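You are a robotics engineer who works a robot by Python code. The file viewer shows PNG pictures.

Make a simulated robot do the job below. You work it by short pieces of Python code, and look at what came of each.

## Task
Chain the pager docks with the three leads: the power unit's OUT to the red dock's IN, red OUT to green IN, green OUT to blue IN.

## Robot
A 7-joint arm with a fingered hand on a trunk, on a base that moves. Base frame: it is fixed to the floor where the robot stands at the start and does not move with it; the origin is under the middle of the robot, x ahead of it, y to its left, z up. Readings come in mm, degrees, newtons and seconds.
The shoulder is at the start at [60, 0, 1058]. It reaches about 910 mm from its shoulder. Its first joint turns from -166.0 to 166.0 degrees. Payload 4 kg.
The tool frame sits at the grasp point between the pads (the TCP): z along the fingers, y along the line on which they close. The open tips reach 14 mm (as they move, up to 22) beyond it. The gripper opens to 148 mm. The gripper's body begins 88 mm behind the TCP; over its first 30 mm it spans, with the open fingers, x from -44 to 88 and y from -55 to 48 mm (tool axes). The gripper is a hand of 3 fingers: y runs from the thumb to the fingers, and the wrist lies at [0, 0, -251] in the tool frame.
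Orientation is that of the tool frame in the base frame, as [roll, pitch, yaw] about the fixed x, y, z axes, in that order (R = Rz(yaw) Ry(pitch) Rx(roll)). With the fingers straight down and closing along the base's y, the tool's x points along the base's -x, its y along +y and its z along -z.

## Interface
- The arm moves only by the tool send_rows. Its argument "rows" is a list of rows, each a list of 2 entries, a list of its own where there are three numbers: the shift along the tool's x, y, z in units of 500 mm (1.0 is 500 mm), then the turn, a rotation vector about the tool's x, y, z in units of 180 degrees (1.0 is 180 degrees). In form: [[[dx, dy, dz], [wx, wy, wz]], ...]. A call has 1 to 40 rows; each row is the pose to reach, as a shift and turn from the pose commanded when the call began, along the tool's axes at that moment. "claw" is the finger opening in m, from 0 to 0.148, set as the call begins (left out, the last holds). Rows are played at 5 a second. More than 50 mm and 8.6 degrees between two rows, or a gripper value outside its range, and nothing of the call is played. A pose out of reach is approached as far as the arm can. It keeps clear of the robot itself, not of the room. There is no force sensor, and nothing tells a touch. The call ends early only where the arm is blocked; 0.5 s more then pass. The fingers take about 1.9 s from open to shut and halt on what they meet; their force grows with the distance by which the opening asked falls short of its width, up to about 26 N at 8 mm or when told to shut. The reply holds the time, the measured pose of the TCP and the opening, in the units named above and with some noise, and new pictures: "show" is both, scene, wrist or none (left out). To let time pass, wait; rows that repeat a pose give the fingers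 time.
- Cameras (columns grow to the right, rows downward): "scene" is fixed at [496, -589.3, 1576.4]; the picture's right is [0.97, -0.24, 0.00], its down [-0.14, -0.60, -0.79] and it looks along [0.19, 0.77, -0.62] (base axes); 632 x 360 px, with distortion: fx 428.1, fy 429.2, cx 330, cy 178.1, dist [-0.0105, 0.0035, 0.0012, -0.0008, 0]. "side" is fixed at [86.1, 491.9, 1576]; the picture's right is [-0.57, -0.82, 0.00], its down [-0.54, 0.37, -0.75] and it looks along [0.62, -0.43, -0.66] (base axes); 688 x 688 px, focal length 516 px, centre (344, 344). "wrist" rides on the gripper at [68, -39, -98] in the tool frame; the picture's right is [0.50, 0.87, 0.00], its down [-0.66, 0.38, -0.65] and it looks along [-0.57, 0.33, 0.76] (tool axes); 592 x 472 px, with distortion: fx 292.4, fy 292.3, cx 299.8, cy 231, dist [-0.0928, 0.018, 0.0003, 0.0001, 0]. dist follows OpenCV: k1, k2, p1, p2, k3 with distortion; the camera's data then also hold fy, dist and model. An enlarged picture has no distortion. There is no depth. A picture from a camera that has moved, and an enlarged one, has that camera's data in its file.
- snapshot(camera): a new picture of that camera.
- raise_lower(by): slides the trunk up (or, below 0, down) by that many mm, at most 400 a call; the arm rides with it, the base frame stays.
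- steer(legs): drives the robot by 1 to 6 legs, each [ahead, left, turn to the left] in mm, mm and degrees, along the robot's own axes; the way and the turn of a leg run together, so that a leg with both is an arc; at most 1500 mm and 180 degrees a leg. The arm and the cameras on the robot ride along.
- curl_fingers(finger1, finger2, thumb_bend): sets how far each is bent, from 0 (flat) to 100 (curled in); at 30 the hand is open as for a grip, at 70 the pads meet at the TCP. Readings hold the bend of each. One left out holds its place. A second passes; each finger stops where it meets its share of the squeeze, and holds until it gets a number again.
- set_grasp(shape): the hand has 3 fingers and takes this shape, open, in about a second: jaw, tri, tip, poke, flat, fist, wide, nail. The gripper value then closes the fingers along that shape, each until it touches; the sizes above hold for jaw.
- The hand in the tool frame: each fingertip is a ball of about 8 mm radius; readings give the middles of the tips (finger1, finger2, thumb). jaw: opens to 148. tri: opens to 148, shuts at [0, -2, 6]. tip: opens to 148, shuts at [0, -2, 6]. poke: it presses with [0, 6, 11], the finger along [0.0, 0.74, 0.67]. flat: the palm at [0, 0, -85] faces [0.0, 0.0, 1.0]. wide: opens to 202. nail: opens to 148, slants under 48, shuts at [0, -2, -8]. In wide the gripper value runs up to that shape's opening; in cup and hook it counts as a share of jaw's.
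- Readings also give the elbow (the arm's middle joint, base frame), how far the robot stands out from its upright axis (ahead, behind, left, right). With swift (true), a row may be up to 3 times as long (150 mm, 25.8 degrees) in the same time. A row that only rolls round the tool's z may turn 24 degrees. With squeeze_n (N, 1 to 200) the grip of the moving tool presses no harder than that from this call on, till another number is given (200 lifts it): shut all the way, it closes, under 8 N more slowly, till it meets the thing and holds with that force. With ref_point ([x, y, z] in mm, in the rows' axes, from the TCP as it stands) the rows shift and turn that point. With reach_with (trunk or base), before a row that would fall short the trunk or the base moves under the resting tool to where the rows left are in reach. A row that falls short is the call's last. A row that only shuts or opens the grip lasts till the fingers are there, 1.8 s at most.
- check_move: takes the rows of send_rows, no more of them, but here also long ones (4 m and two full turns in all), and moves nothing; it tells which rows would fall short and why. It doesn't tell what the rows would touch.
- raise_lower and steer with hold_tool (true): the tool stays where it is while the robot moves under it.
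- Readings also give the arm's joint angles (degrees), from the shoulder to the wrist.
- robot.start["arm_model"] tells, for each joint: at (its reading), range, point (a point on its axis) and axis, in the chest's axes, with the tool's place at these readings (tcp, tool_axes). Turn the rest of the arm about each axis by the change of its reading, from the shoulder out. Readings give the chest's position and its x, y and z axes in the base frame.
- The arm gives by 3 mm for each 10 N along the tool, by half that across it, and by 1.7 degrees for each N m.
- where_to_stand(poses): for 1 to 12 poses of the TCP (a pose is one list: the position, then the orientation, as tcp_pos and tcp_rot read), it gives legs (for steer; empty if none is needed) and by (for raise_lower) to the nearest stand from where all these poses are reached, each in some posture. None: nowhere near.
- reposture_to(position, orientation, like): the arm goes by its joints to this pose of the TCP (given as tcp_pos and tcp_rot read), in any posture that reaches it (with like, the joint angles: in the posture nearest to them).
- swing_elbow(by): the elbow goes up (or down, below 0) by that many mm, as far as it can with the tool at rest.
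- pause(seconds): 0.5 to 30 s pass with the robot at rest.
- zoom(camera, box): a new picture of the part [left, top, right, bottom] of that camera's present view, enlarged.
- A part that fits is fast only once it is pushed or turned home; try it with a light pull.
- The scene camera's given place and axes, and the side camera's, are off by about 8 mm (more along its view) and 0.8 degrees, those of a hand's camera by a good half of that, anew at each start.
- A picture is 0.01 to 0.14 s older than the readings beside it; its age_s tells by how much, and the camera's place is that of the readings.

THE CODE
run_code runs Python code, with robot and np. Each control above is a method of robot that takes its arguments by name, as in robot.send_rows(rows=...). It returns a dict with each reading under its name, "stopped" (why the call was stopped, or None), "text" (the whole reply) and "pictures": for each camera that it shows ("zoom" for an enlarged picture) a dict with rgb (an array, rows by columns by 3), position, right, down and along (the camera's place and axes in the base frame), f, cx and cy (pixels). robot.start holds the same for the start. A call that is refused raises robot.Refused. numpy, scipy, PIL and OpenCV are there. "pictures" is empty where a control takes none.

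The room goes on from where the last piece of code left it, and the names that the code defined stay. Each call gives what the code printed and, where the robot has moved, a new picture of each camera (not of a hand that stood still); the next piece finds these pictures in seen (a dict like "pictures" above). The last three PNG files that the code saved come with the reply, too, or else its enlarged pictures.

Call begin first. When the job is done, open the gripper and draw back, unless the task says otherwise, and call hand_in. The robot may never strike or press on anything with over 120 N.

Request:
begin()

```text
The code runs in /workdir/runs/start0.
t: 0.0
tcp_pos: [314.5, -151.9, 1066.1]
tcp_rot: [-179.9, 0.0, 180.0]
finger_gap: 147.8
shape: jaw
bend: [30.0, 30.0, 30.0]
fingertips: [[70.9, 40.4, 6.0], [-71.1, 41.4, 5.6], [0.2, -81.7, 6.7]]
joint angles: [19.0, -9.6, -10.6, 119.7, -1.9, 69.7, -118.8]
elbow: [40.4, 1.0, 1394.8]
trunk travel left (down, up): [-493.0, 97.0]
robot x, y, heading: [-3.2, 0.5, -0.1]
stands out: [397.0, 285.0, 337.0, 261.0]
chest position: [0.5, -0.5, 1056.6]
chest axes: [[1.0, 0.0, 0.0], [0.0, 1.0, 0.0], [0.0, 0.0, 1.0]]
at 0 s; pictures: scene, wrist, side
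```

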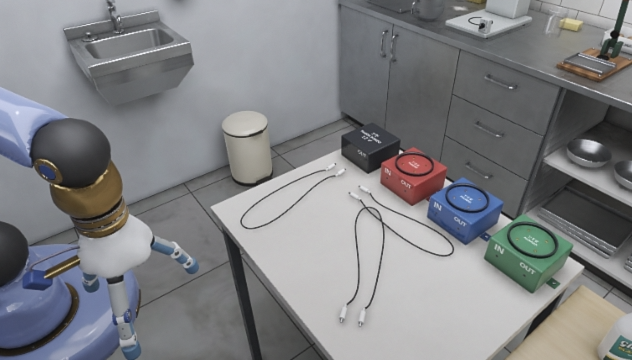

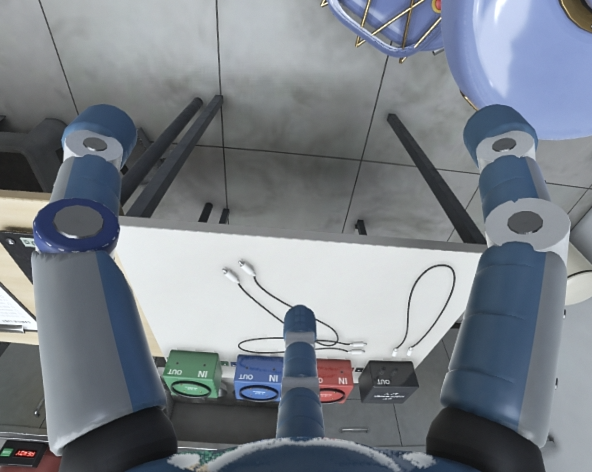

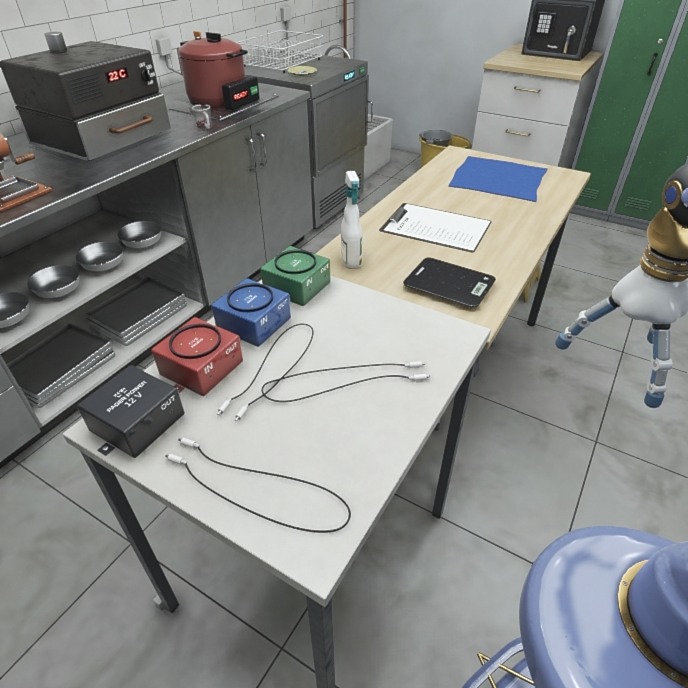

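```python
import cv2, json
from PIL import Image
print(robot.start.keys())
print(robot.start['arm_model'])
for k,v in robot.start['pictures'].items():
    print(k,{a:b for a,b in v.items() if a!='rgb'})
def save(p,name):
    Image.fromarray(p['rgb'] if isinstance(p,dict) else p).save(name)
z1=robot.zoom(camera='scene',box=[330,110,470,220])['pictures']['zoom']; save(z1,'z1.png')
z2=robot.zoom(camera='scene',box=[420,170,580,300])['pictures']['zoom']; save(z2,'z2.png')
z3=robot.zoom(camera='side',box=[60,320,270,530])['pictures']['zoom']; save(z3,'z3.png')
print({a:b for a,b in z1.items() if a!='rgb'}, z1['rgb'].shape)
```

```text
dict_keys(['stopped', 'text', 't', 'tcp_pos', 'tcp_rot', 'finger_gap', 'shape', 'bend', 'fingertips', 'joint angles', 'elbow', 'trunk travel left (down, up)', 'robot x, y, heading', 'stands out', 'chest position', 'chest axes', 'pictures', 'arm_model'])
{'at': [18.97, -9.58, -10.62, 119.73, -1.88, 69.7, -118.79], 'range': [[-164.0, 164.0], [-84.0, 118.0], [-147.0, 147.0], [2.0, 147.0], [-164.0, 164.0], [-115.0, 115.0], [-172.0, 172.0]], 'point': [[60.0, 0.0, -161.7], [60.0, 0.0, 0.2], [44.1, 5.4, 99.8], [38.3, 0.3, 338.1], [133.9, -53.6, 336.4], [314.6, -152.9, 260.1], [314.6, -152.9, 190.1]], 'axis': [[0.0, 0.0, -1.0], [0.325, 0.9457, 0.0], [-0.1574, 0.0541, 0.986], [0.4913, 0.8704, 0.0307], [0.8219, -0.4517, -0.3469], [0.4816, 0.8764, -0.0001], [0.0, 0.0, -1.0]], 'slides': [False, False, False, False, False, False, False], 'tcp': [314.6, -152.9, 9.4], 'tool_axes': [[-1.0, 0.0, 0.0], [0.0, 1.0, 0.0], [0.0, 0.0, -1.0]]}
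scene {'position': array([ 496. , -589.3, 1576.4]), 'right': array([ 0.9719, -0.2353,  0.    ]), 'down': array([-0.1449, -0.5984, -0.788 ]), 'along': array([ 0.1855,  0.7659, -0.6156]), 'f': 428.1, 'cx': 330.0, 'cy': 178.1, 'fy': 429.2, 'dist': array([-0.0105,  0.0035,  0.0012, -0.0008,  0.    ]), 'model': 'radial', 'age_s': 0.087}
wrist {'position': array([ 245.4, -191.7, 1163.4]), 'right': array([-5.004e-01,  8.658e-01, -7.000e-04]), 'down': array([0.6547, 0.3789, 0.6542]), 'along': array([ 0.5667,  0.3269, -0.7564]), 'f': 292.4, 'cx': 299.8, 'cy': 231.0, 'fy': 292.3, 'dist': array([-0.0928,  0.018 ,  0.0003,  0.0001,  0.    ]), 'model': 'radial', 'age_s': 0.053}
side {'position': array([  86.1,  491.9, 1576. ]), 'right': array([-0.566 , -0.8244,  0.    ]), 'down': array([-0.5414,  0.3717, -0.7541]), 'along': array([ 0.6217, -0.4268, -0.6568]), 'f': 516.2, 'cx': 344.0, 'cy': 344.0, 'age_s': 0.051}
{'position': array([ 496. , -589.3, 1576.4]), 'right': array([ 0.9719, -0.2353,  0.    ]), 'down': array([-0.1449, -0.5984, -0.788 ]), 'along': array([ 0.1855,  0.7659, -0.6156]), 'f': 1392.0, 'cx': 87.8, 'cy': 221.4, 'age_s': 0.087} (357, 632, 3)
at 0 s; pictures: z1.png, z2.png, z3.png
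```

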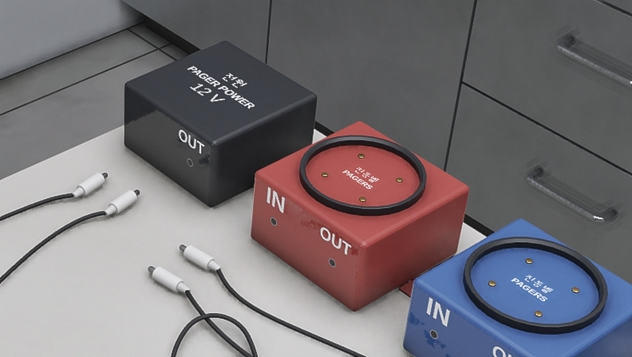

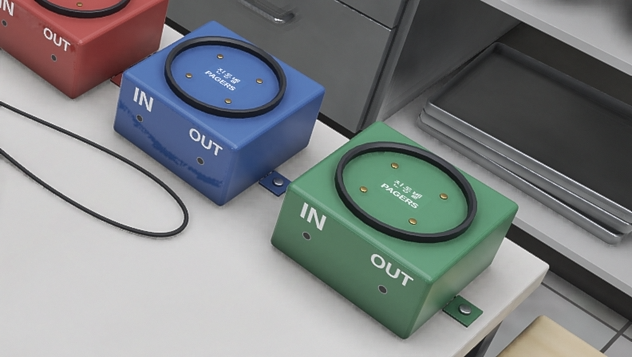

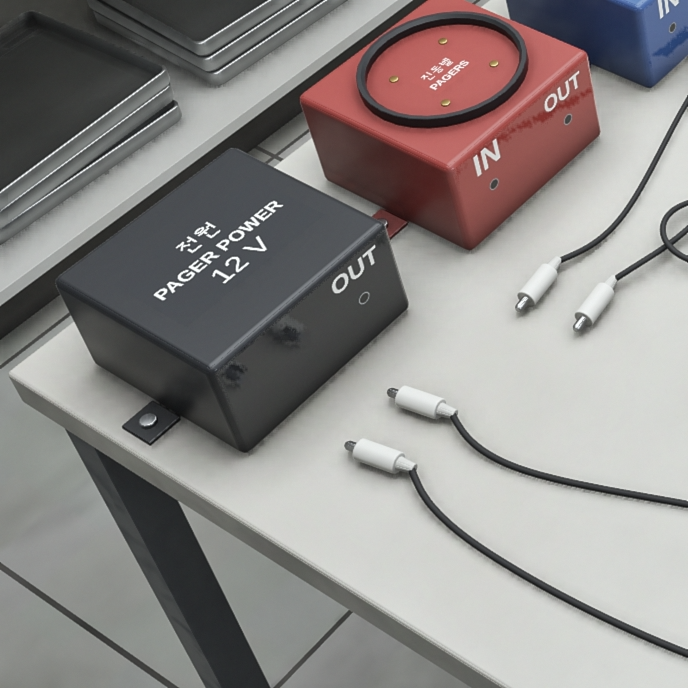

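```python
from scipy.spatial.transform import Rotation as Rot
from scipy.optimize import least_squares
np.set_printoptions(precision=2,suppress=True,linewidth=150)
def ray(p,uv):
    f=p['f']; fy=p.get('fy',f)
    K=np.array([[f,0,p['cx']],[0,fy,p['cy']],[0,0,1.]])
    d=np.array(p.get('dist',np.zeros(5)),float)
    x=cv2.undistortPointsIter(np.array([[uv]],float),K,d,None,None,(3,50,1e-9))[0,0]
    v=p['right']*x[0]+p['down']*x[1]+p['along']
    return np.array(p['position'],float),v/np.linalg.norm(v)
def proj(p,X):
    X=np.atleast_2d(np.array(X,float))-p['position']
    c=np.stack([X@p['right'],X@p['down'],X@p['along']],1)
    f=p['f']; fy=p.get('fy',f)
    K=np.array([[f,0,p['cx']],[0,fy,p['cy']],[0,0,1.]])
    d=np.array(p.get('dist',np.zeros(5)),float)
    return cv2.projectPoints(c,np.zeros(3),np.zeros(3),K,d)[0][:,0].squeeze()
def tri(*obs):
    A=np.zeros((3,3));b=np.zeros(3);rs=[]
    for p,uv in obs:
        o,v=ray(p,uv);M=np.eye(3)-np.outer(v,v);A+=M;b+=M@o;rs.append((o,M))
    X=np.linalg.solve(A,b)
    return X,[round(float(np.linalg.norm(M@(X-o))),1) for o,M in rs]
def onz(p,uv,z):
    o,v=ray(p,uv);return o+v*(z-o[2])/v[2]
def zoom(cam,box,name=None):
    z=robot.zoom(camera=cam,box=[int(b) for b in box])['pictures']['zoom']
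    if name: save(z,name)
    return z
for n,a,b in [('pwr out',(190,162),(364,298)),('red in',(274,221),(494,184)),('red out',(332,263),(568,119)),('blue in',(434,334),(672,27)),
  ('A1 tip',(105,175),(349,445)),('A2 tip',(137,192),(391,392)),('B tip',(182,248),(520,308)),('C tip',(151,270),(578,328)),
  ('pwr top fl',(125,82),(216,370)),('pwr top fr',(210,133),(389,221)),('pwr bot fr',(213,207),(408,311)),('red top fl',(256,174),(457,150))]:
    print(n,tri((z1,a),(z3,b)))
z4=zoom('side',[200,230,350,380],'z4.png')
z5=zoom('side',[200,310,440,440],'z5.png')
z6=zoom('scene',[310,180,470,335],'z6.png')
```

```text
pwr out (array([825.2 , 392.11, 832.78]), [6.9, 6.9])
red in (array([870.13, 290.91, 833.19]), [6.7, 6.7])
red out (array([898.4 , 226.43, 833.2 ]), [6.1, 6.1])
blue in (array([943.67, 125.78, 833.65]), [6.0, 6.0])
A1 tip (array([755.79, 434.  , 800.49]), [6.9, 6.9])
A2 tip (array([778.01, 400.79, 800.79]), [6.9, 6.9])
B tip (array([795.11, 312.64, 800.59]), [6.7, 6.7])
C tip (array([760.64, 290.55, 800.44]), [6.5, 6.5])
pwr top fl (array([786.17, 480.71, 869.17]), [7.8, 7.8])
pwr top fr (array([831.88, 365.67, 878.96]), [9.2, 9.2])
pwr bot fr (array([840.57, 368.74, 793.9 ]), [8.8, 8.8])
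red top fl (array([859.34, 308.86, 876.29]), [2.6, 2.6])
at 0 s; pictures: z4.png, z5.png, z6.png
```

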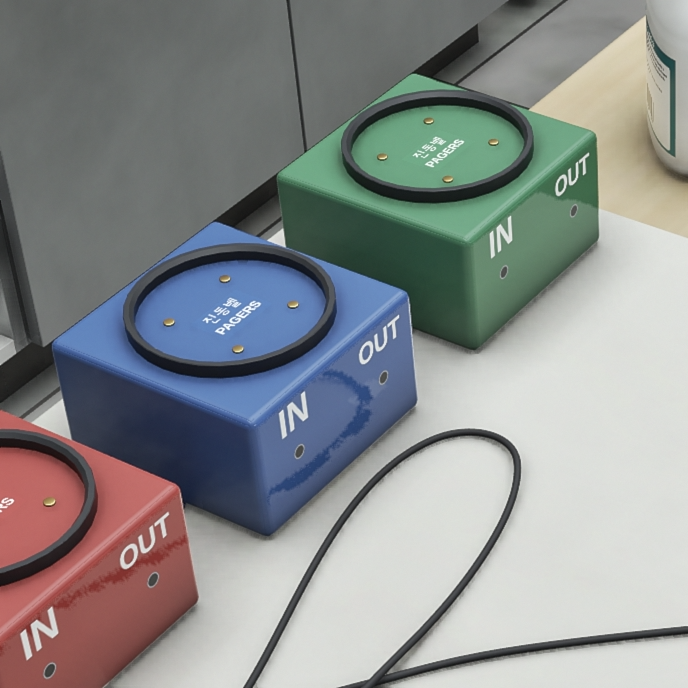

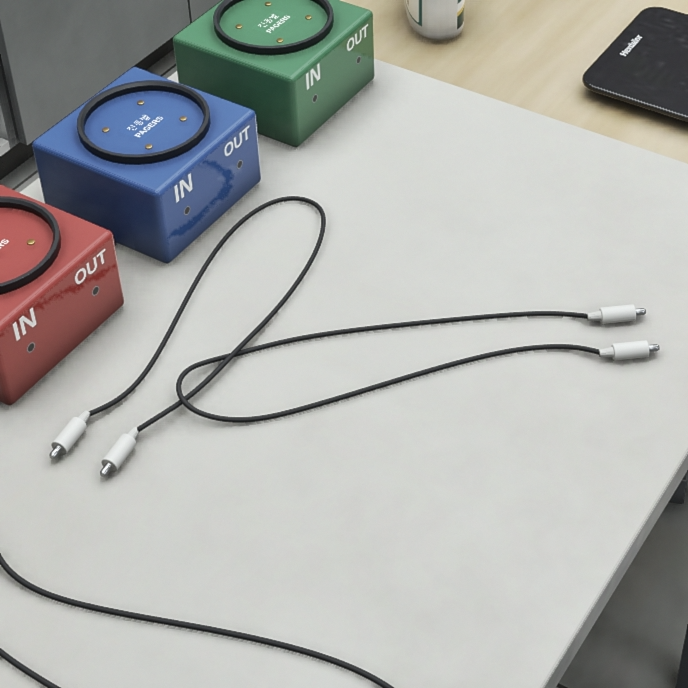

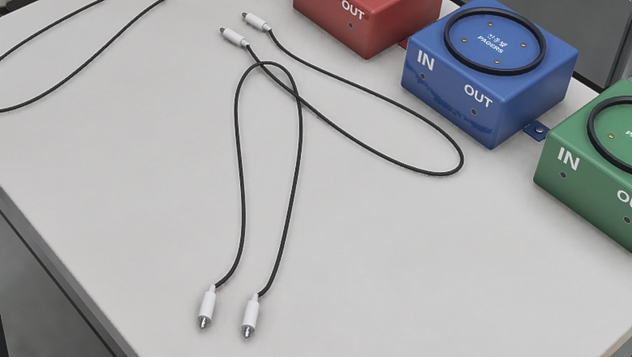

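```python
S0=robot.start['pictures']
for n,a,b in [('near left corner',(211,206),(325,600)),('far right',(584,266),(303,255))]:
    print(n,tri((S0['scene'],a),(S0['side'],b)))
for n,uv in [('nl',(325,600)),('nr',(490,329)),('fl',(64,434))]:
    print(n,onz(S0['side'],uv,790))
for n,a,b in [('blue in',(139,119),(299,451)),('blue out',(200,161),(383,378)),('green in',(306,236),(504,272)),('green out',(383,289),(574,211))]:
    print(n,tri((z2,a),(z4,b)))
for n,a,b in [('C1 tip',(201,326),(645,312)),('C2 tip',(246,337),(658,348)),('C1 tip',(201,326),(658,348)),('C2 tip',(246,337),(645,312))]:
    print(n,tri((z6,a),(z5,b)))
r=robot.set_grasp(shape='nail'); print(r['text'])
r=robot.send_rows(rows=[[[0,0,0],[0,0,0]]]*2,claw=0.013,show='both'); print(r['text'])
zs=zoom('side',[540,230,688,420],'z1.png'); zc=zoom('scene',[20,200,230,360],'z2.png')
```

```text
near left corner (array([378.18, 333.61, 795.18]), [8.7, 8.7])
far right (array([1184.49, -115.47,  830.03]), [13.0, 13.0])
nl [371.31 330.15 790.  ]
nr [ 677.06 -338.53  790.  ]
fl [918.01 576.84 790.  ]
blue in (array([943.35, 125.52, 832.99]), [5.4, 5.4])
blue out (array([972.27,  61.67, 832.97]), [5.8, 5.8])
green in (array([1017.03,  -39.45,  833.24]), [5.5, 5.5])
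green out (array([1046.42, -103.74,  833.08]), [5.9, 5.9])
C1 tip (array([ 640.78, -104.17,  822.01]), [7.3, 7.3])
C2 tip (array([ 660.66, -114.59,  785.13]), [17.3, 17.3])
C1 tip (array([632.77, -99.76, 804.33]), [4.8, 4.8])
C2 tip (array([ 668.76, -118.87,  802.95]), [4.7, 4.7])
t: 0.9
tcp_pos: [314.5, -151.9, 1066.2]
tcp_rot: [-179.9, 0.0, 180.0]
finger_gap: 147.8
shape: nail
bend: [30.0, 30.0, 30.0]
fingertips: [[70.9, 40.4, 6.0], [-71.1, 41.4, 5.6], [0.2, -81.7, 6.7]]
joint angles: [19.0, -9.6, -10.6, 119.7, -1.9, 69.7, -118.8]
elbow: [40.4, 1.0, 1394.8]
trunk travel left (down, up): [-493.0, 97.0]
robot x, y, heading: [-3.2, 0.5, -0.1]
stands out: [397.0, 285.0, 337.0, 261.0]
chest position: [0.5, -0.5, 1056.6]
chest axes: [[1.0, 0.0, 0.0], [0.0, 1.0, 0.0], [0.0, 0.0, 1.0]]
t: 4.0
tcp_pos: [314.5, -151.9, 1066.1]
tcp_rot: [-179.9, 0.0, 180.0]
finger_gap: 12.0
shape: nail
bend: [72.0, 72.0, 60.0]
fingertips: [[12.4, 7.8, -8.1], [-12.8, 7.2, -7.8], [-0.1, -14.8, -8.4]]
joint angles: [19.0, -9.6, -10.6, 119.7, -1.9, 69.7, -118.8]
elbow: [40.4, 1.0, 1394.8]
joints allow a turn about the tool's z of: [300.0, -50.0]
trunk travel left (down, up): [-493.0, 97.0]
robot x, y, heading: [-3.2, 0.5, -0.1]
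stands out: [378.0, 285.0, 337.0, 261.0]
chest position: [0.5, -0.5, 1056.6]
chest axes: [[1.0, 0.0, 0.0], [0.0, 1.0, 0.0], [0.0, 0.0, 1.0]]
at 4 s; pictures: scene, wrist, side, z1.png, z2.png
```

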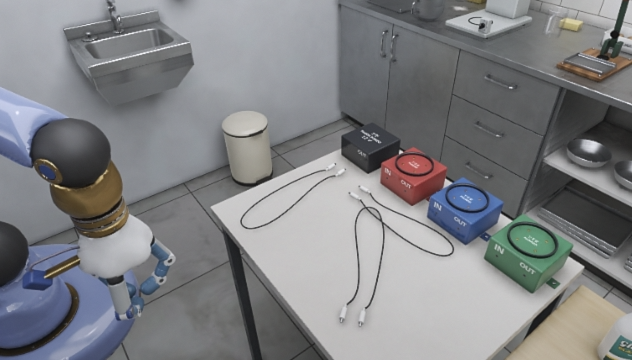

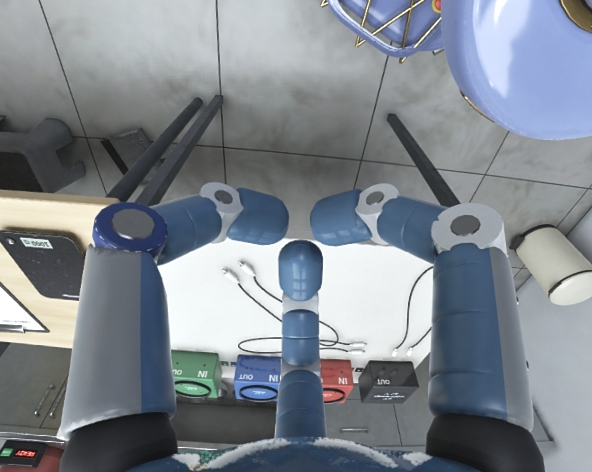

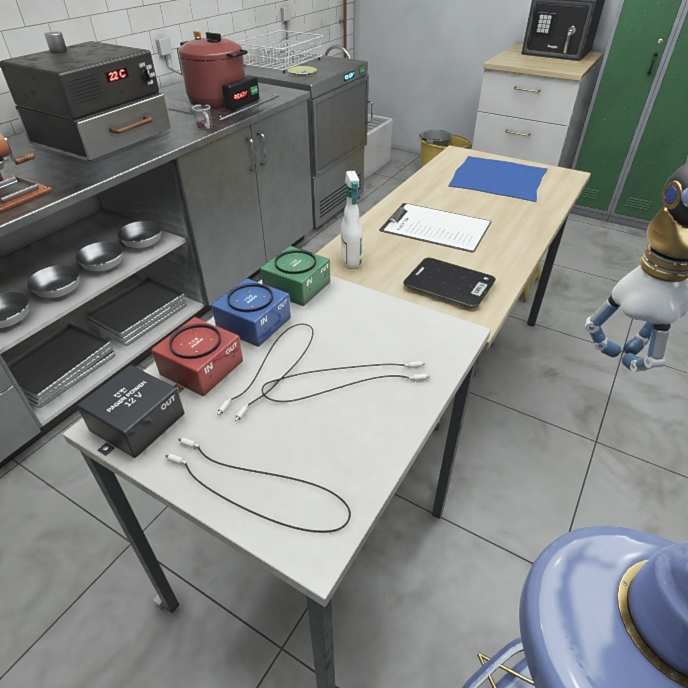

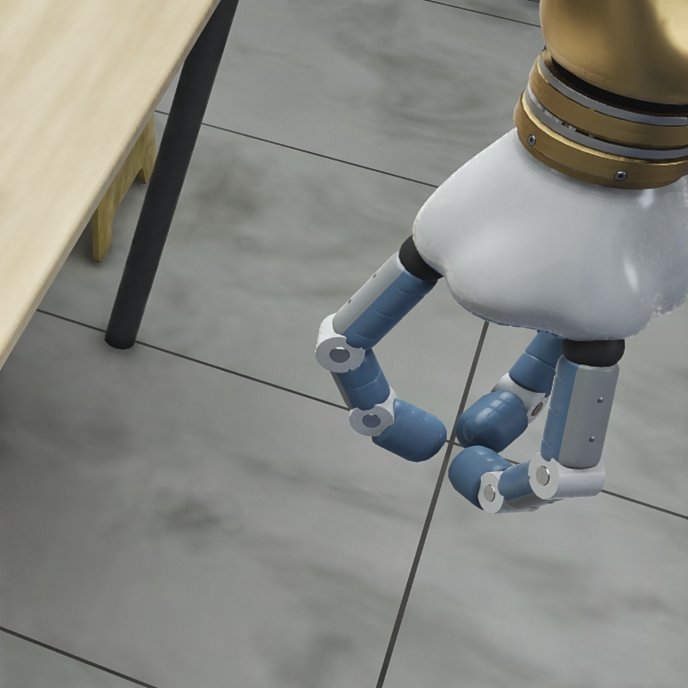

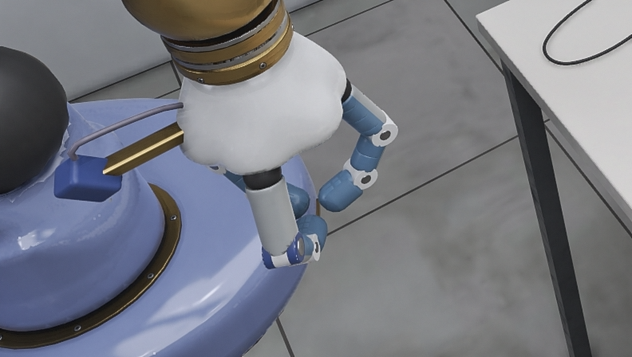

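```python
ims=[]
for sh in ['jaw','tip']:
    r=robot.set_grasp(shape=sh)
    r=robot.send_rows(rows=[[[0,0,0],[0,0,0]]]*2,claw=0.013,show='wrist'); print(sh,r['finger_gap'],r['bend'],r['fingertips'])
    zs=zoom('side',[560,260,688,400]); zc=zoom('scene',[20,220,230,360])
    im=np.zeros((688,688+632,3),np.uint8); im[:,:688]=zs['rgb']; im[:357,688:]=zc['rgb']; w=cv2.resize(r['pictures']['wrist']['rgb'],(415,331)); im[357:,688:688+415]=w
    save(im,f'{sh}.png')
r=robot.send_rows(rows=[[[0,0,0],[0,0,0]]]*2,claw=0.03); print(r['finger_gap'],r['bend'],r['fingertips'])
```

```text
jaw 13.5 [69.0, 69.0, 66.0] [[10.5, 5.1, 5.1], [-10.0, 4.2, 5.2], [-0.2, -12.8, 4.1]]
tip 11.3 [67.0, 67.0, 67.0] [[11.9, 5.7, 5.9], [-11.8, 5.5, 6.4], [0.0, -13.9, 5.3]]
28.6 [62.0, 62.0, 63.0] [[20.2, 11.8, 6.4], [-19.4, 11.2, 5.5], [-0.5, -23.7, 5.0]]
at 13 s; pictures: scene, wrist, side, jaw.png, tip.png
```

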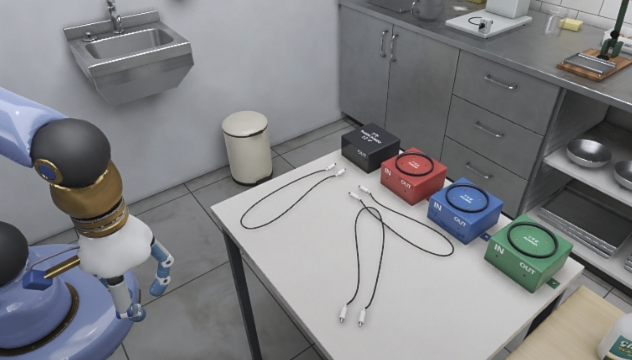

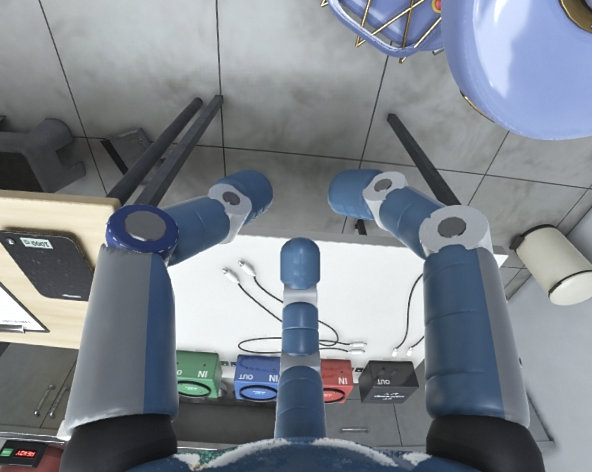

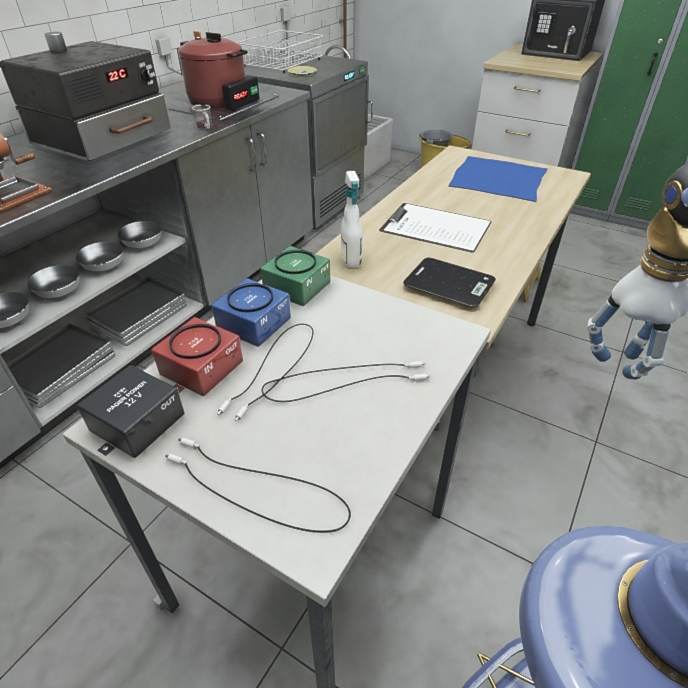

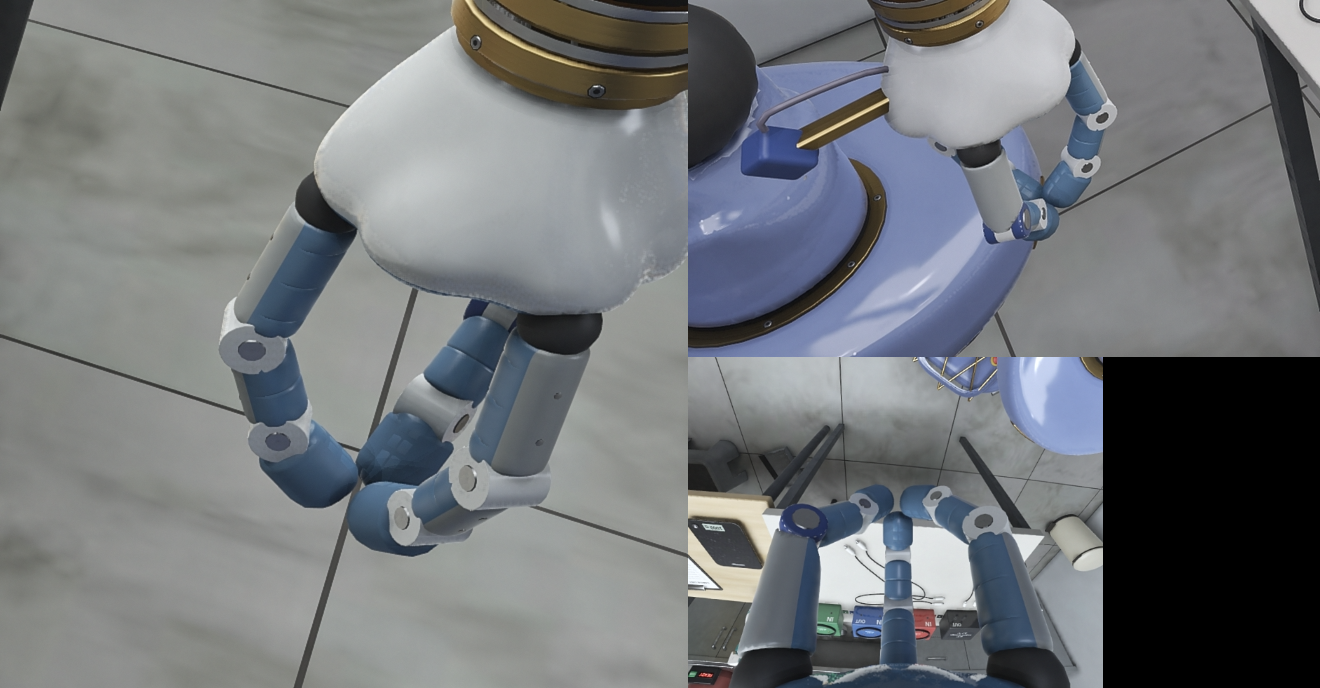

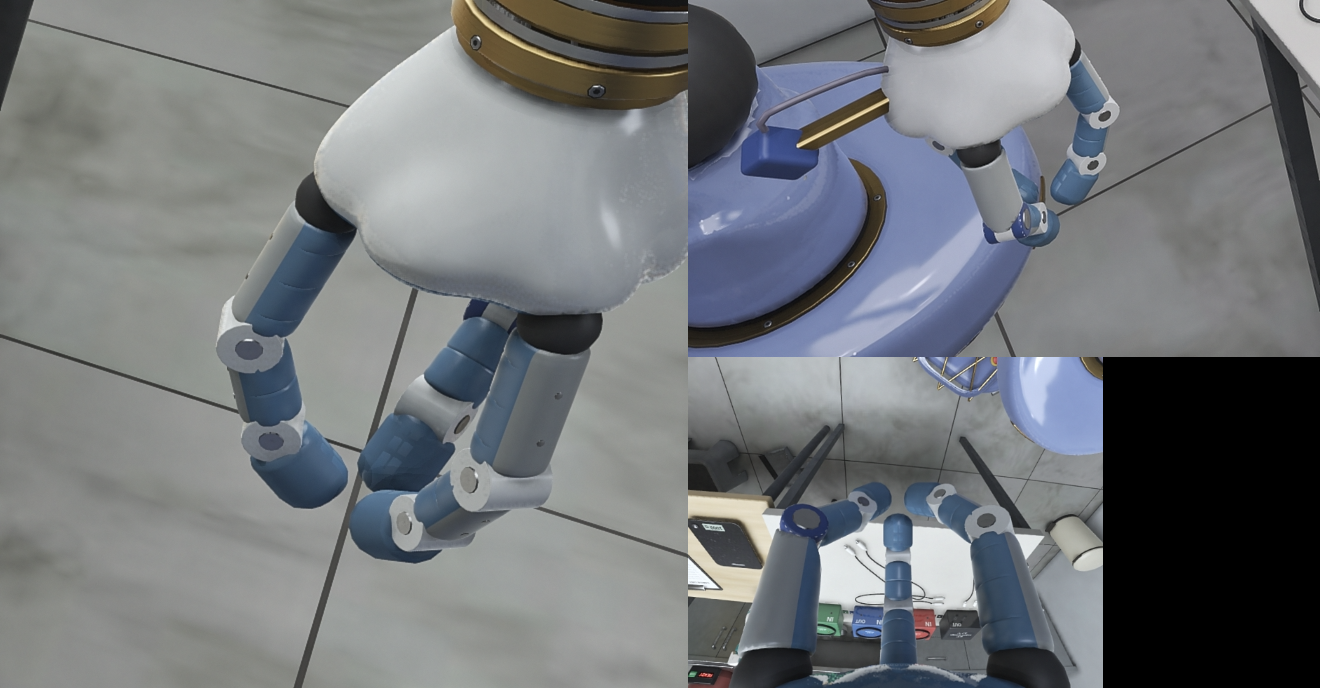

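```python
r=robot.set_grasp(shape='jaw')
for t in [50,70,80,90,100]:
    r=robot.curl_fingers(thumb_bend=t); print(t,r['bend'],r['fingertips'],r['stopped'])
for f in [50,55,60,63,66,70]:
    r=robot.curl_fingers(finger1=f,finger2=f); print(f,r['bend'],r['fingertips'],r['finger_gap'],r['stopped'])
r=robot.curl_fingers(finger1=63,finger2=63)
print(r['text'])
zs=zoom('side',[560,260,688,400],'z1.png'); zc=zoom('scene',[20,220,230,360],'z2.png')
```

```text
50 [30.0, 30.0, 36.0] [[71.0, 41.4, 6.5], [-71.1, 41.0, 6.2], [-0.9, -53.9, 9.4]] None
70 [30.0, 30.0, 70.0] [[71.0, 41.4, 6.5], [-71.1, 41.0, 6.2], [-0.5, -10.0, 6.6]] None
80 [30.0, 30.0, 80.0] [[71.0, 41.4, 6.5], [-71.1, 41.0, 6.2], [0.0, 8.3, -5.9]] None
90 [30.0, 30.0, 96.0] [[71.0, 41.4, 6.5], [-71.1, 41.0, 6.2], [-0.2, 20.8, -21.9]] None
100 [30.0, 30.0, 100.0] [[71.0, 41.4, 6.5], [-71.1, 41.0, 6.2], [-0.3, 26.9, -40.6]] None
50 [47.0, 47.0, 100.0] [[44.2, 25.2, 8.6], [-43.9, 24.1, 8.0], [-0.2, 27.8, -38.9]] 49.5 None
55 [55.0, 55.0, 99.0] [[31.1, 17.7, 5.8], [-30.8, 18.5, 5.7], [-0.2, 27.8, -38.9]] 40.6 None
60 [60.0, 60.0, 100.0] [[23.4, 12.9, 6.3], [-23.0, 12.9, 5.8], [-0.1, 28.2, -37.4]] 37.6 None
63 [63.0, 63.0, 100.0] [[17.6, 10.0, 5.7], [-17.6, 10.1, 5.4], [-0.1, 28.5, -38.7]] 36.5 None
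66 [66.0, 66.0, 99.0] [[12.9, 8.6, 5.7], [-13.0, 7.9, 7.0], [-0.1, 28.5, -38.7]] 35.9 None
70 [70.0, 70.0, 100.0] [[8.2, 4.2, 6.0], [-8.1, 3.6, 6.6], [0.0, 27.3, -39.8]] 37.8 None
t: 27.1
tcp_pos: [314.5, -151.9, 1066.2]
tcp_rot: [-179.9, 0.0, 180.0]
finger_gap: 37.6
shape: fingers
bend: [63.0, 63.0, 100.0]
fingertips: [[17.9, 10.6, 6.3], [-17.5, 11.5, 5.9], [0.0, 27.3, -39.8]]
joint angles: [19.0, -9.6, -10.6, 119.7, -1.9, 69.7, -118.8]
elbow: [40.4, 1.0, 1394.8]
trunk travel left (down, up): [-493.0, 97.0]
robot x, y, heading: [-3.2, 0.5, -0.1]
stands out: [373.0, 285.0, 337.0, 261.0]
chest position: [0.5, -0.5, 1056.6]
chest axes: [[1.0, 0.0, 0.0], [0.0, 1.0, 0.0], [0.0, 0.0, 1.0]]
at 27 s; pictures: scene, wrist, side, z1.png, z2.png
```

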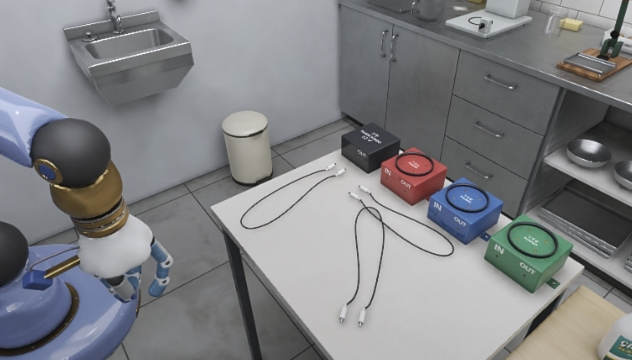

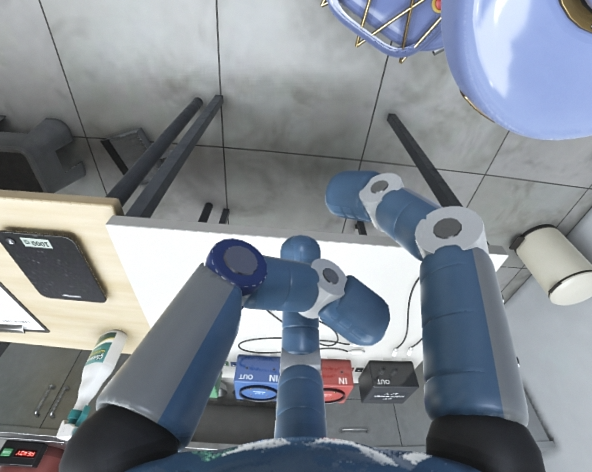

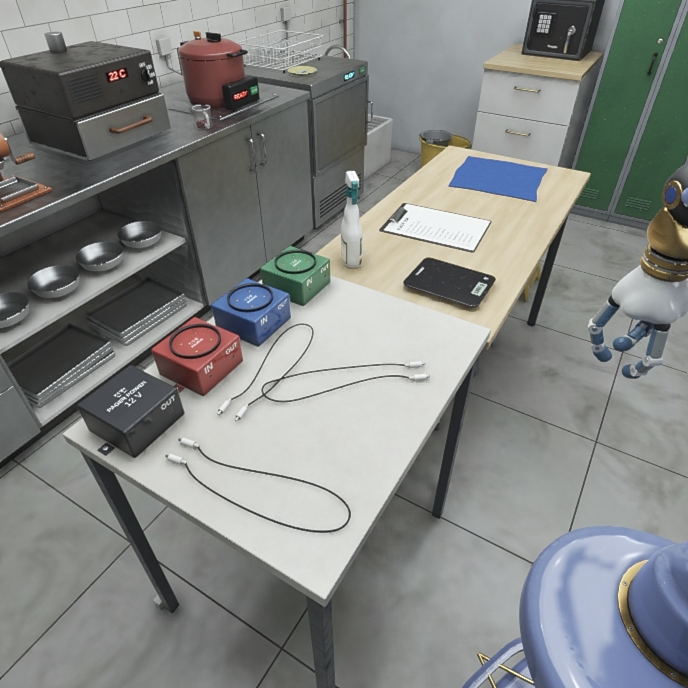

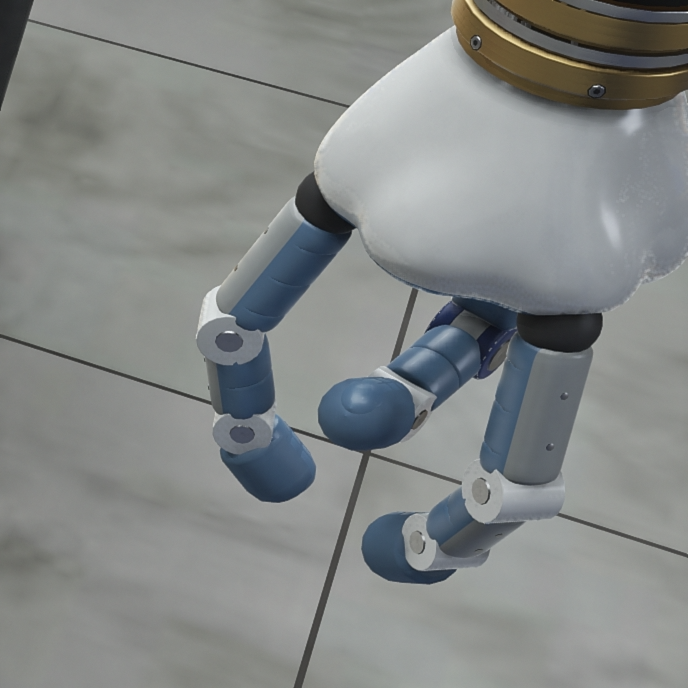

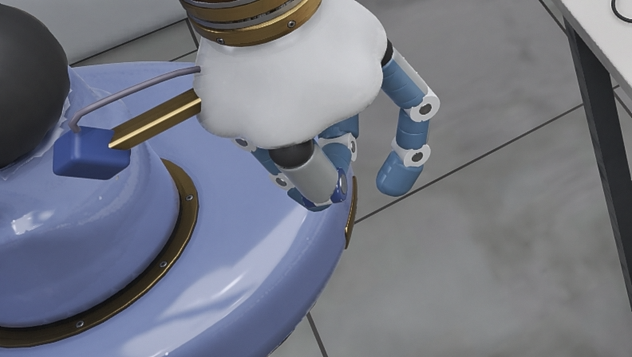

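```python
ang=np.radians(24.0)
N=np.array([np.cos(ang),np.sin(ang),0]); L=np.array([-np.sin(ang),np.cos(ang),0]); Z=np.array([0,0,1.])
def T(n,l,z): return n*N+l*L+z*Z
def tf(X): X=np.array(X); return np.array([X@N,X@L,X@Z]).T
last={}
def upd(r):
    global last
    last=r
    if r.get('stopped'): print('STOPPED',r['stopped'])
    return r
def pose(r=None):
    r=r or last
    return np.array(r['tcp_pos'],float),Rot.from_euler('xyz',r['tcp_rot'],degrees=True).as_matrix()
r=upd(robot.set_grasp(shape='jaw'))
r=upd(robot.steer(legs=[[0,0,24],[170,-190,0]]))
print(r['text'])
print(tf([*r['robot x, y, heading'][:2],0]))
```

```text
t: 31.5
tcp_pos: [584.1, -116.8, 1066.8]
tcp_rot: [180.0, 0.1, -156.5]
finger_gap: 147.7
shape: jaw
bend: [30.0, 30.0, 30.0]
fingertips: [[71.1, 41.0, 5.8], [-71.1, 40.8, 5.4], [0.0, -81.8, 5.6]]
joint angles: [19.0, -9.6, -10.6, 119.7, -1.9, 69.7, -118.8]
elbow: [268.1, -86.7, 1394.9]
trunk travel left (down, up): [-493.0, 97.0]
robot x, y, heading: [233.9, -105.7, 23.5]
stands out: [397.0, 340.0, 337.0, 317.0]
chest position: [235.0, -102.4, 1056.8]
chest axes: [[0.9172, 0.3983, -0.0001], [-0.3983, 0.9172, 0.0002], [0.0002, -0.0001, 1.0]]
[ 170.69 -191.7     0.  ]
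at 32 s; pictures: scene, wrist, side
```

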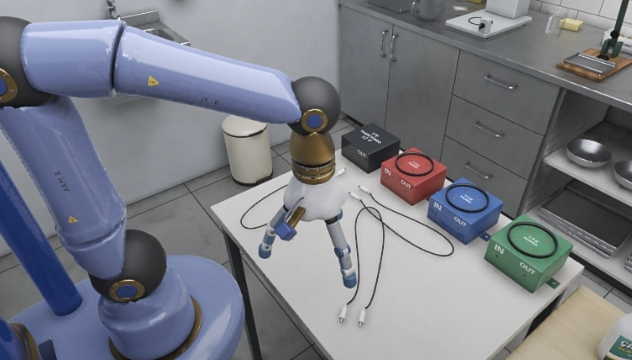

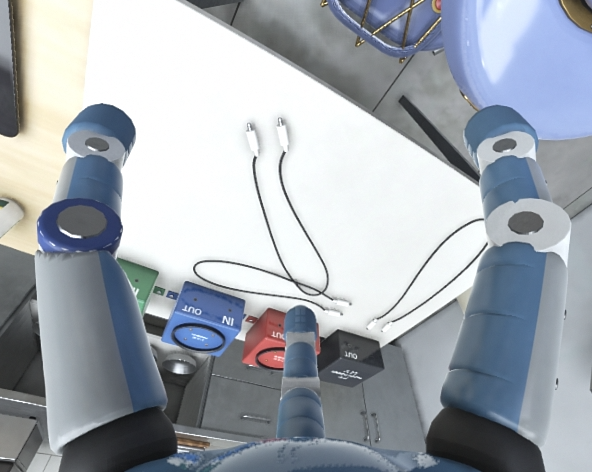

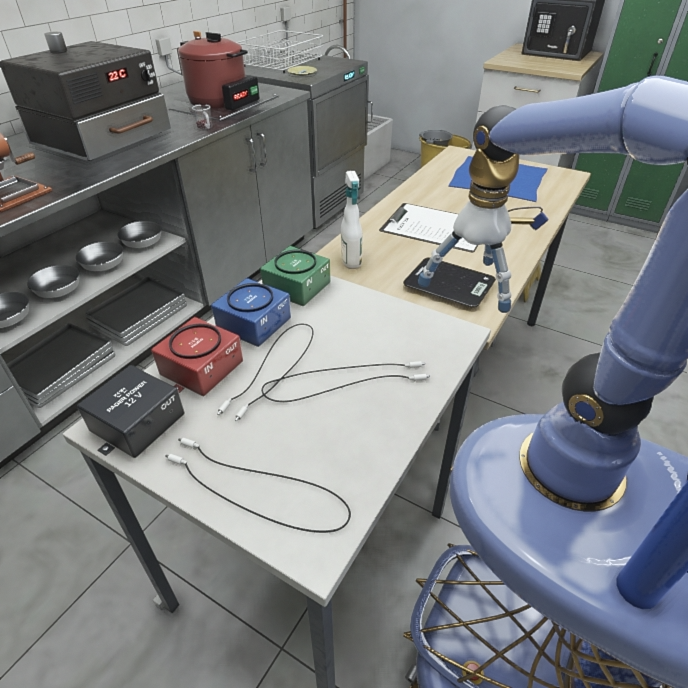

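```python
def Rdir(az,th,roll=0):
    # az: direction (deg) of the plug relative to N, th: tilt of the hand
    a=np.radians(az); t=np.radians(th)
    f=np.cos(a)*N+np.sin(a)*L
    z=np.sin(t)*f-np.cos(t)*Z; y=np.cos(t)*f+np.sin(t)*Z; x=np.cross(y,z)
    R=np.stack([x,y,z],1)
    return Rot.from_rotvec(f*np.radians(roll)).as_matrix()@R
def rows_for(path,p0,R0,step=30,astep=7,ref=np.zeros(3)):
    # path: list of (pos of ref point,R)
    rows=[];pc,Rc=p0+R0@ref,R0
    for p,R in path:
        p=np.array(p,float)
        w=Rot.from_matrix(Rc.T@R).as_rotvec()
        dt=np.linalg.norm((p-R@ref)-(pc-Rc@ref))
        k=max(1,int(np.ceil(max(np.linalg.norm(p-pc),dt)/step)),int(np.ceil(np.degrees(np.linalg.norm(w))/astep)))
        for i in range(1,k+1):
            s=i/k; Ri=Rc@Rot.from_rotvec(w*s).as_matrix(); pi=pc+(p-pc)*s-Ri@ref
            rows.append((pi,Ri))
        pc,Rc=p,R
    return rows
def enc(rows,p0,R0):
    return [[(R0.T@(p-p0)/500).tolist(),(Rot.from_matrix(R0.T@R).as_rotvec()/np.pi).tolist()] for p,R in rows]
cmd=None
def go(path,step=30,astep=7,ref=np.zeros(3),resync=False,check=False,**kw):
    global cmd
    if cmd is None or resync: cmd=pose()
    rows=rows_for(path,cmd[0],cmd[1],step,astep,np.array(ref,float))
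    if check:
        return robot.check_move(rows=enc(rows[::max(1,len(rows)//20)]+rows[-1:],*cmd))['text']
    while rows:
        ch,rows=rows[:40],rows[40:]
        r=upd(robot.send_rows(rows=enc(ch,*cmd),**kw))
        cmd=ch[-1]
        p,R=pose()
        e=np.linalg.norm(p-cmd[0]); ea=np.degrees(Rot.from_matrix(R.T@cmd[1]).magnitude())
        if r['stopped'] or e>3 or ea>2:
            print('off by',round(e,1),round(ea,1),r['text'][:400])
            if r['stopped']: cmd=None; break
    return r
def st():
    p,R=pose(); s='tcp(n,l,z) %s'%tf(p)
    if cmd is not None: s+=' err %s %s'%(tf(p-cmd[0]),np.degrees(tf(Rot.from_matrix(R@cmd[1].T).as_rotvec())))
    print(s,'q',last['joint angles'],'trunk',last['trunk travel left (down, up)'])
for nm,l in [('pwr',23),('gout',-520)]:
    print(nm,go([(T(880,l,845),Rdir(0,20))],check=True))
print(go([(T(760,-100,960),Rdir(0,20))],check=True))
r=go([(T(760,-100,960),Rdir(0,20))]); st()
```

```text
pwr every row is in reach
fingertips at the last pose, as now bent (base frame): [[802.0, 459.0, 853.0], [859.0, 330.0, 853.0], [725.0, 348.0, 811.0]]
gout every row is in reach
fingertips at the last pose, as now bent (base frame): [[1022.0, -37.0, 853.0], [1080.0, -167.0, 853.0], [946.0, -149.0, 811.0]]
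every row is in reach
fingertips at the last pose, as now bent (base frame): [[742.0, 298.0, 968.0], [800.0, 169.0, 968.0], [665.0, 186.0, 926.0]]
tcp(n,l,z) [ 758.87 -101.87  960.8 ] err [-1.13 -1.87  0.8 ] [-0.1  0.1  0.2] q [-13.4, 22.9, -2.1, 102.4, -5.1, 35.2, 14.8] trunk [-493.0, 97.0]
at 35 s; pictures: scene, wrist, side
```

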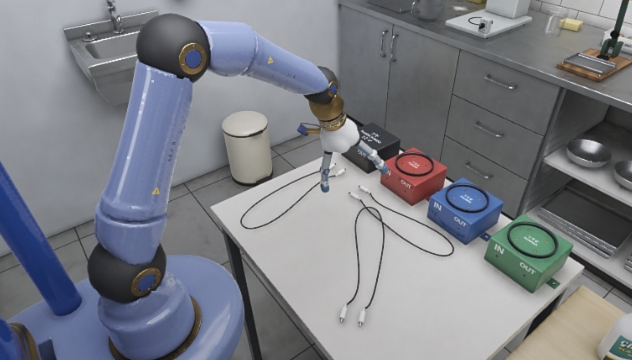

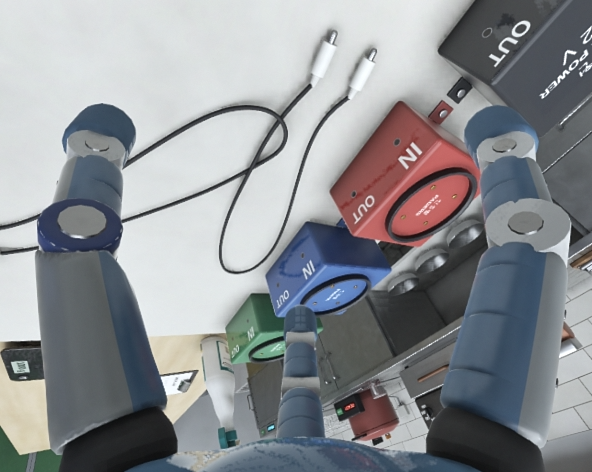

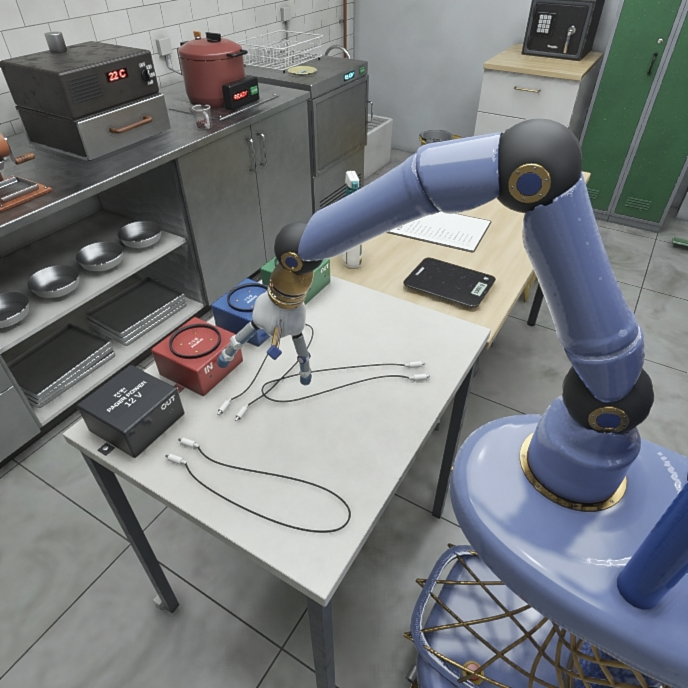

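```python
za=zoom('wrist',[290,10,400,110],'z1.png')
zb=zoom('wrist',[335,115,435,215],'z2.png')
print({a:b for a,b in za.items() if a!='rgb'},za['rgb'].shape)
for i in range(5):
    r=robot.snapshot(camera='wrist'); p=r['pictures']['wrist']; print(r.get('tcp_pos'),r.get('tcp_rot'),p['position'],p['along']*100)
print(r.keys())
for i in range(3):
    r=robot.pause(seconds=0.5); print(r['tcp_pos'],r['tcp_rot'],r['robot x, y, heading'],r['chest position'])
```

```text
{'position': array([ 640.3,  248.5, 1038.7]), 'right': array([0.54, 0.79, 0.3 ]), 'down': array([ 0.39, -0.55,  0.74]), 'along': array([ 0.75, -0.28, -0.6 ]), 'f': 1234.5, 'cx': 92.2, 'cy': 995.7, 'age_s': 0.04} (476, 592, 3)
None None [ 640.3  248.5 1038.7] [ 74.84 -28.44 -59.92]
None None [ 640.3  248.5 1038.7] [ 74.84 -28.44 -59.92]
None None [ 640.3  248.5 1038.7] [ 74.84 -28.44 -59.92]
None None [ 640.3  248.5 1038.7] [ 74.84 -28.44 -59.92]
None None [ 640.3  248.5 1038.7] [ 74.84 -28.44 -59.92]
dict_keys(['stopped', 'text', 'taken', 'pictures'])
[734.7, 215.5, 960.8] [160.1, 0.1, 114.2] [233.4, -105.4, 23.5] [232.7, -102.7, 1057.4]
[734.7, 215.5, 960.8] [160.1, 0.1, 114.2] [233.4, -105.5, 23.5] [232.7, -102.7, 1057.4]
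[734.7, 215.5, 960.8] [160.1, 0.1, 114.2] [233.4, -105.5, 23.5] [232.7, -102.7, 1057.4]
at 37 s; pictures: scene, wrist, side, z1.png, z2.png
```

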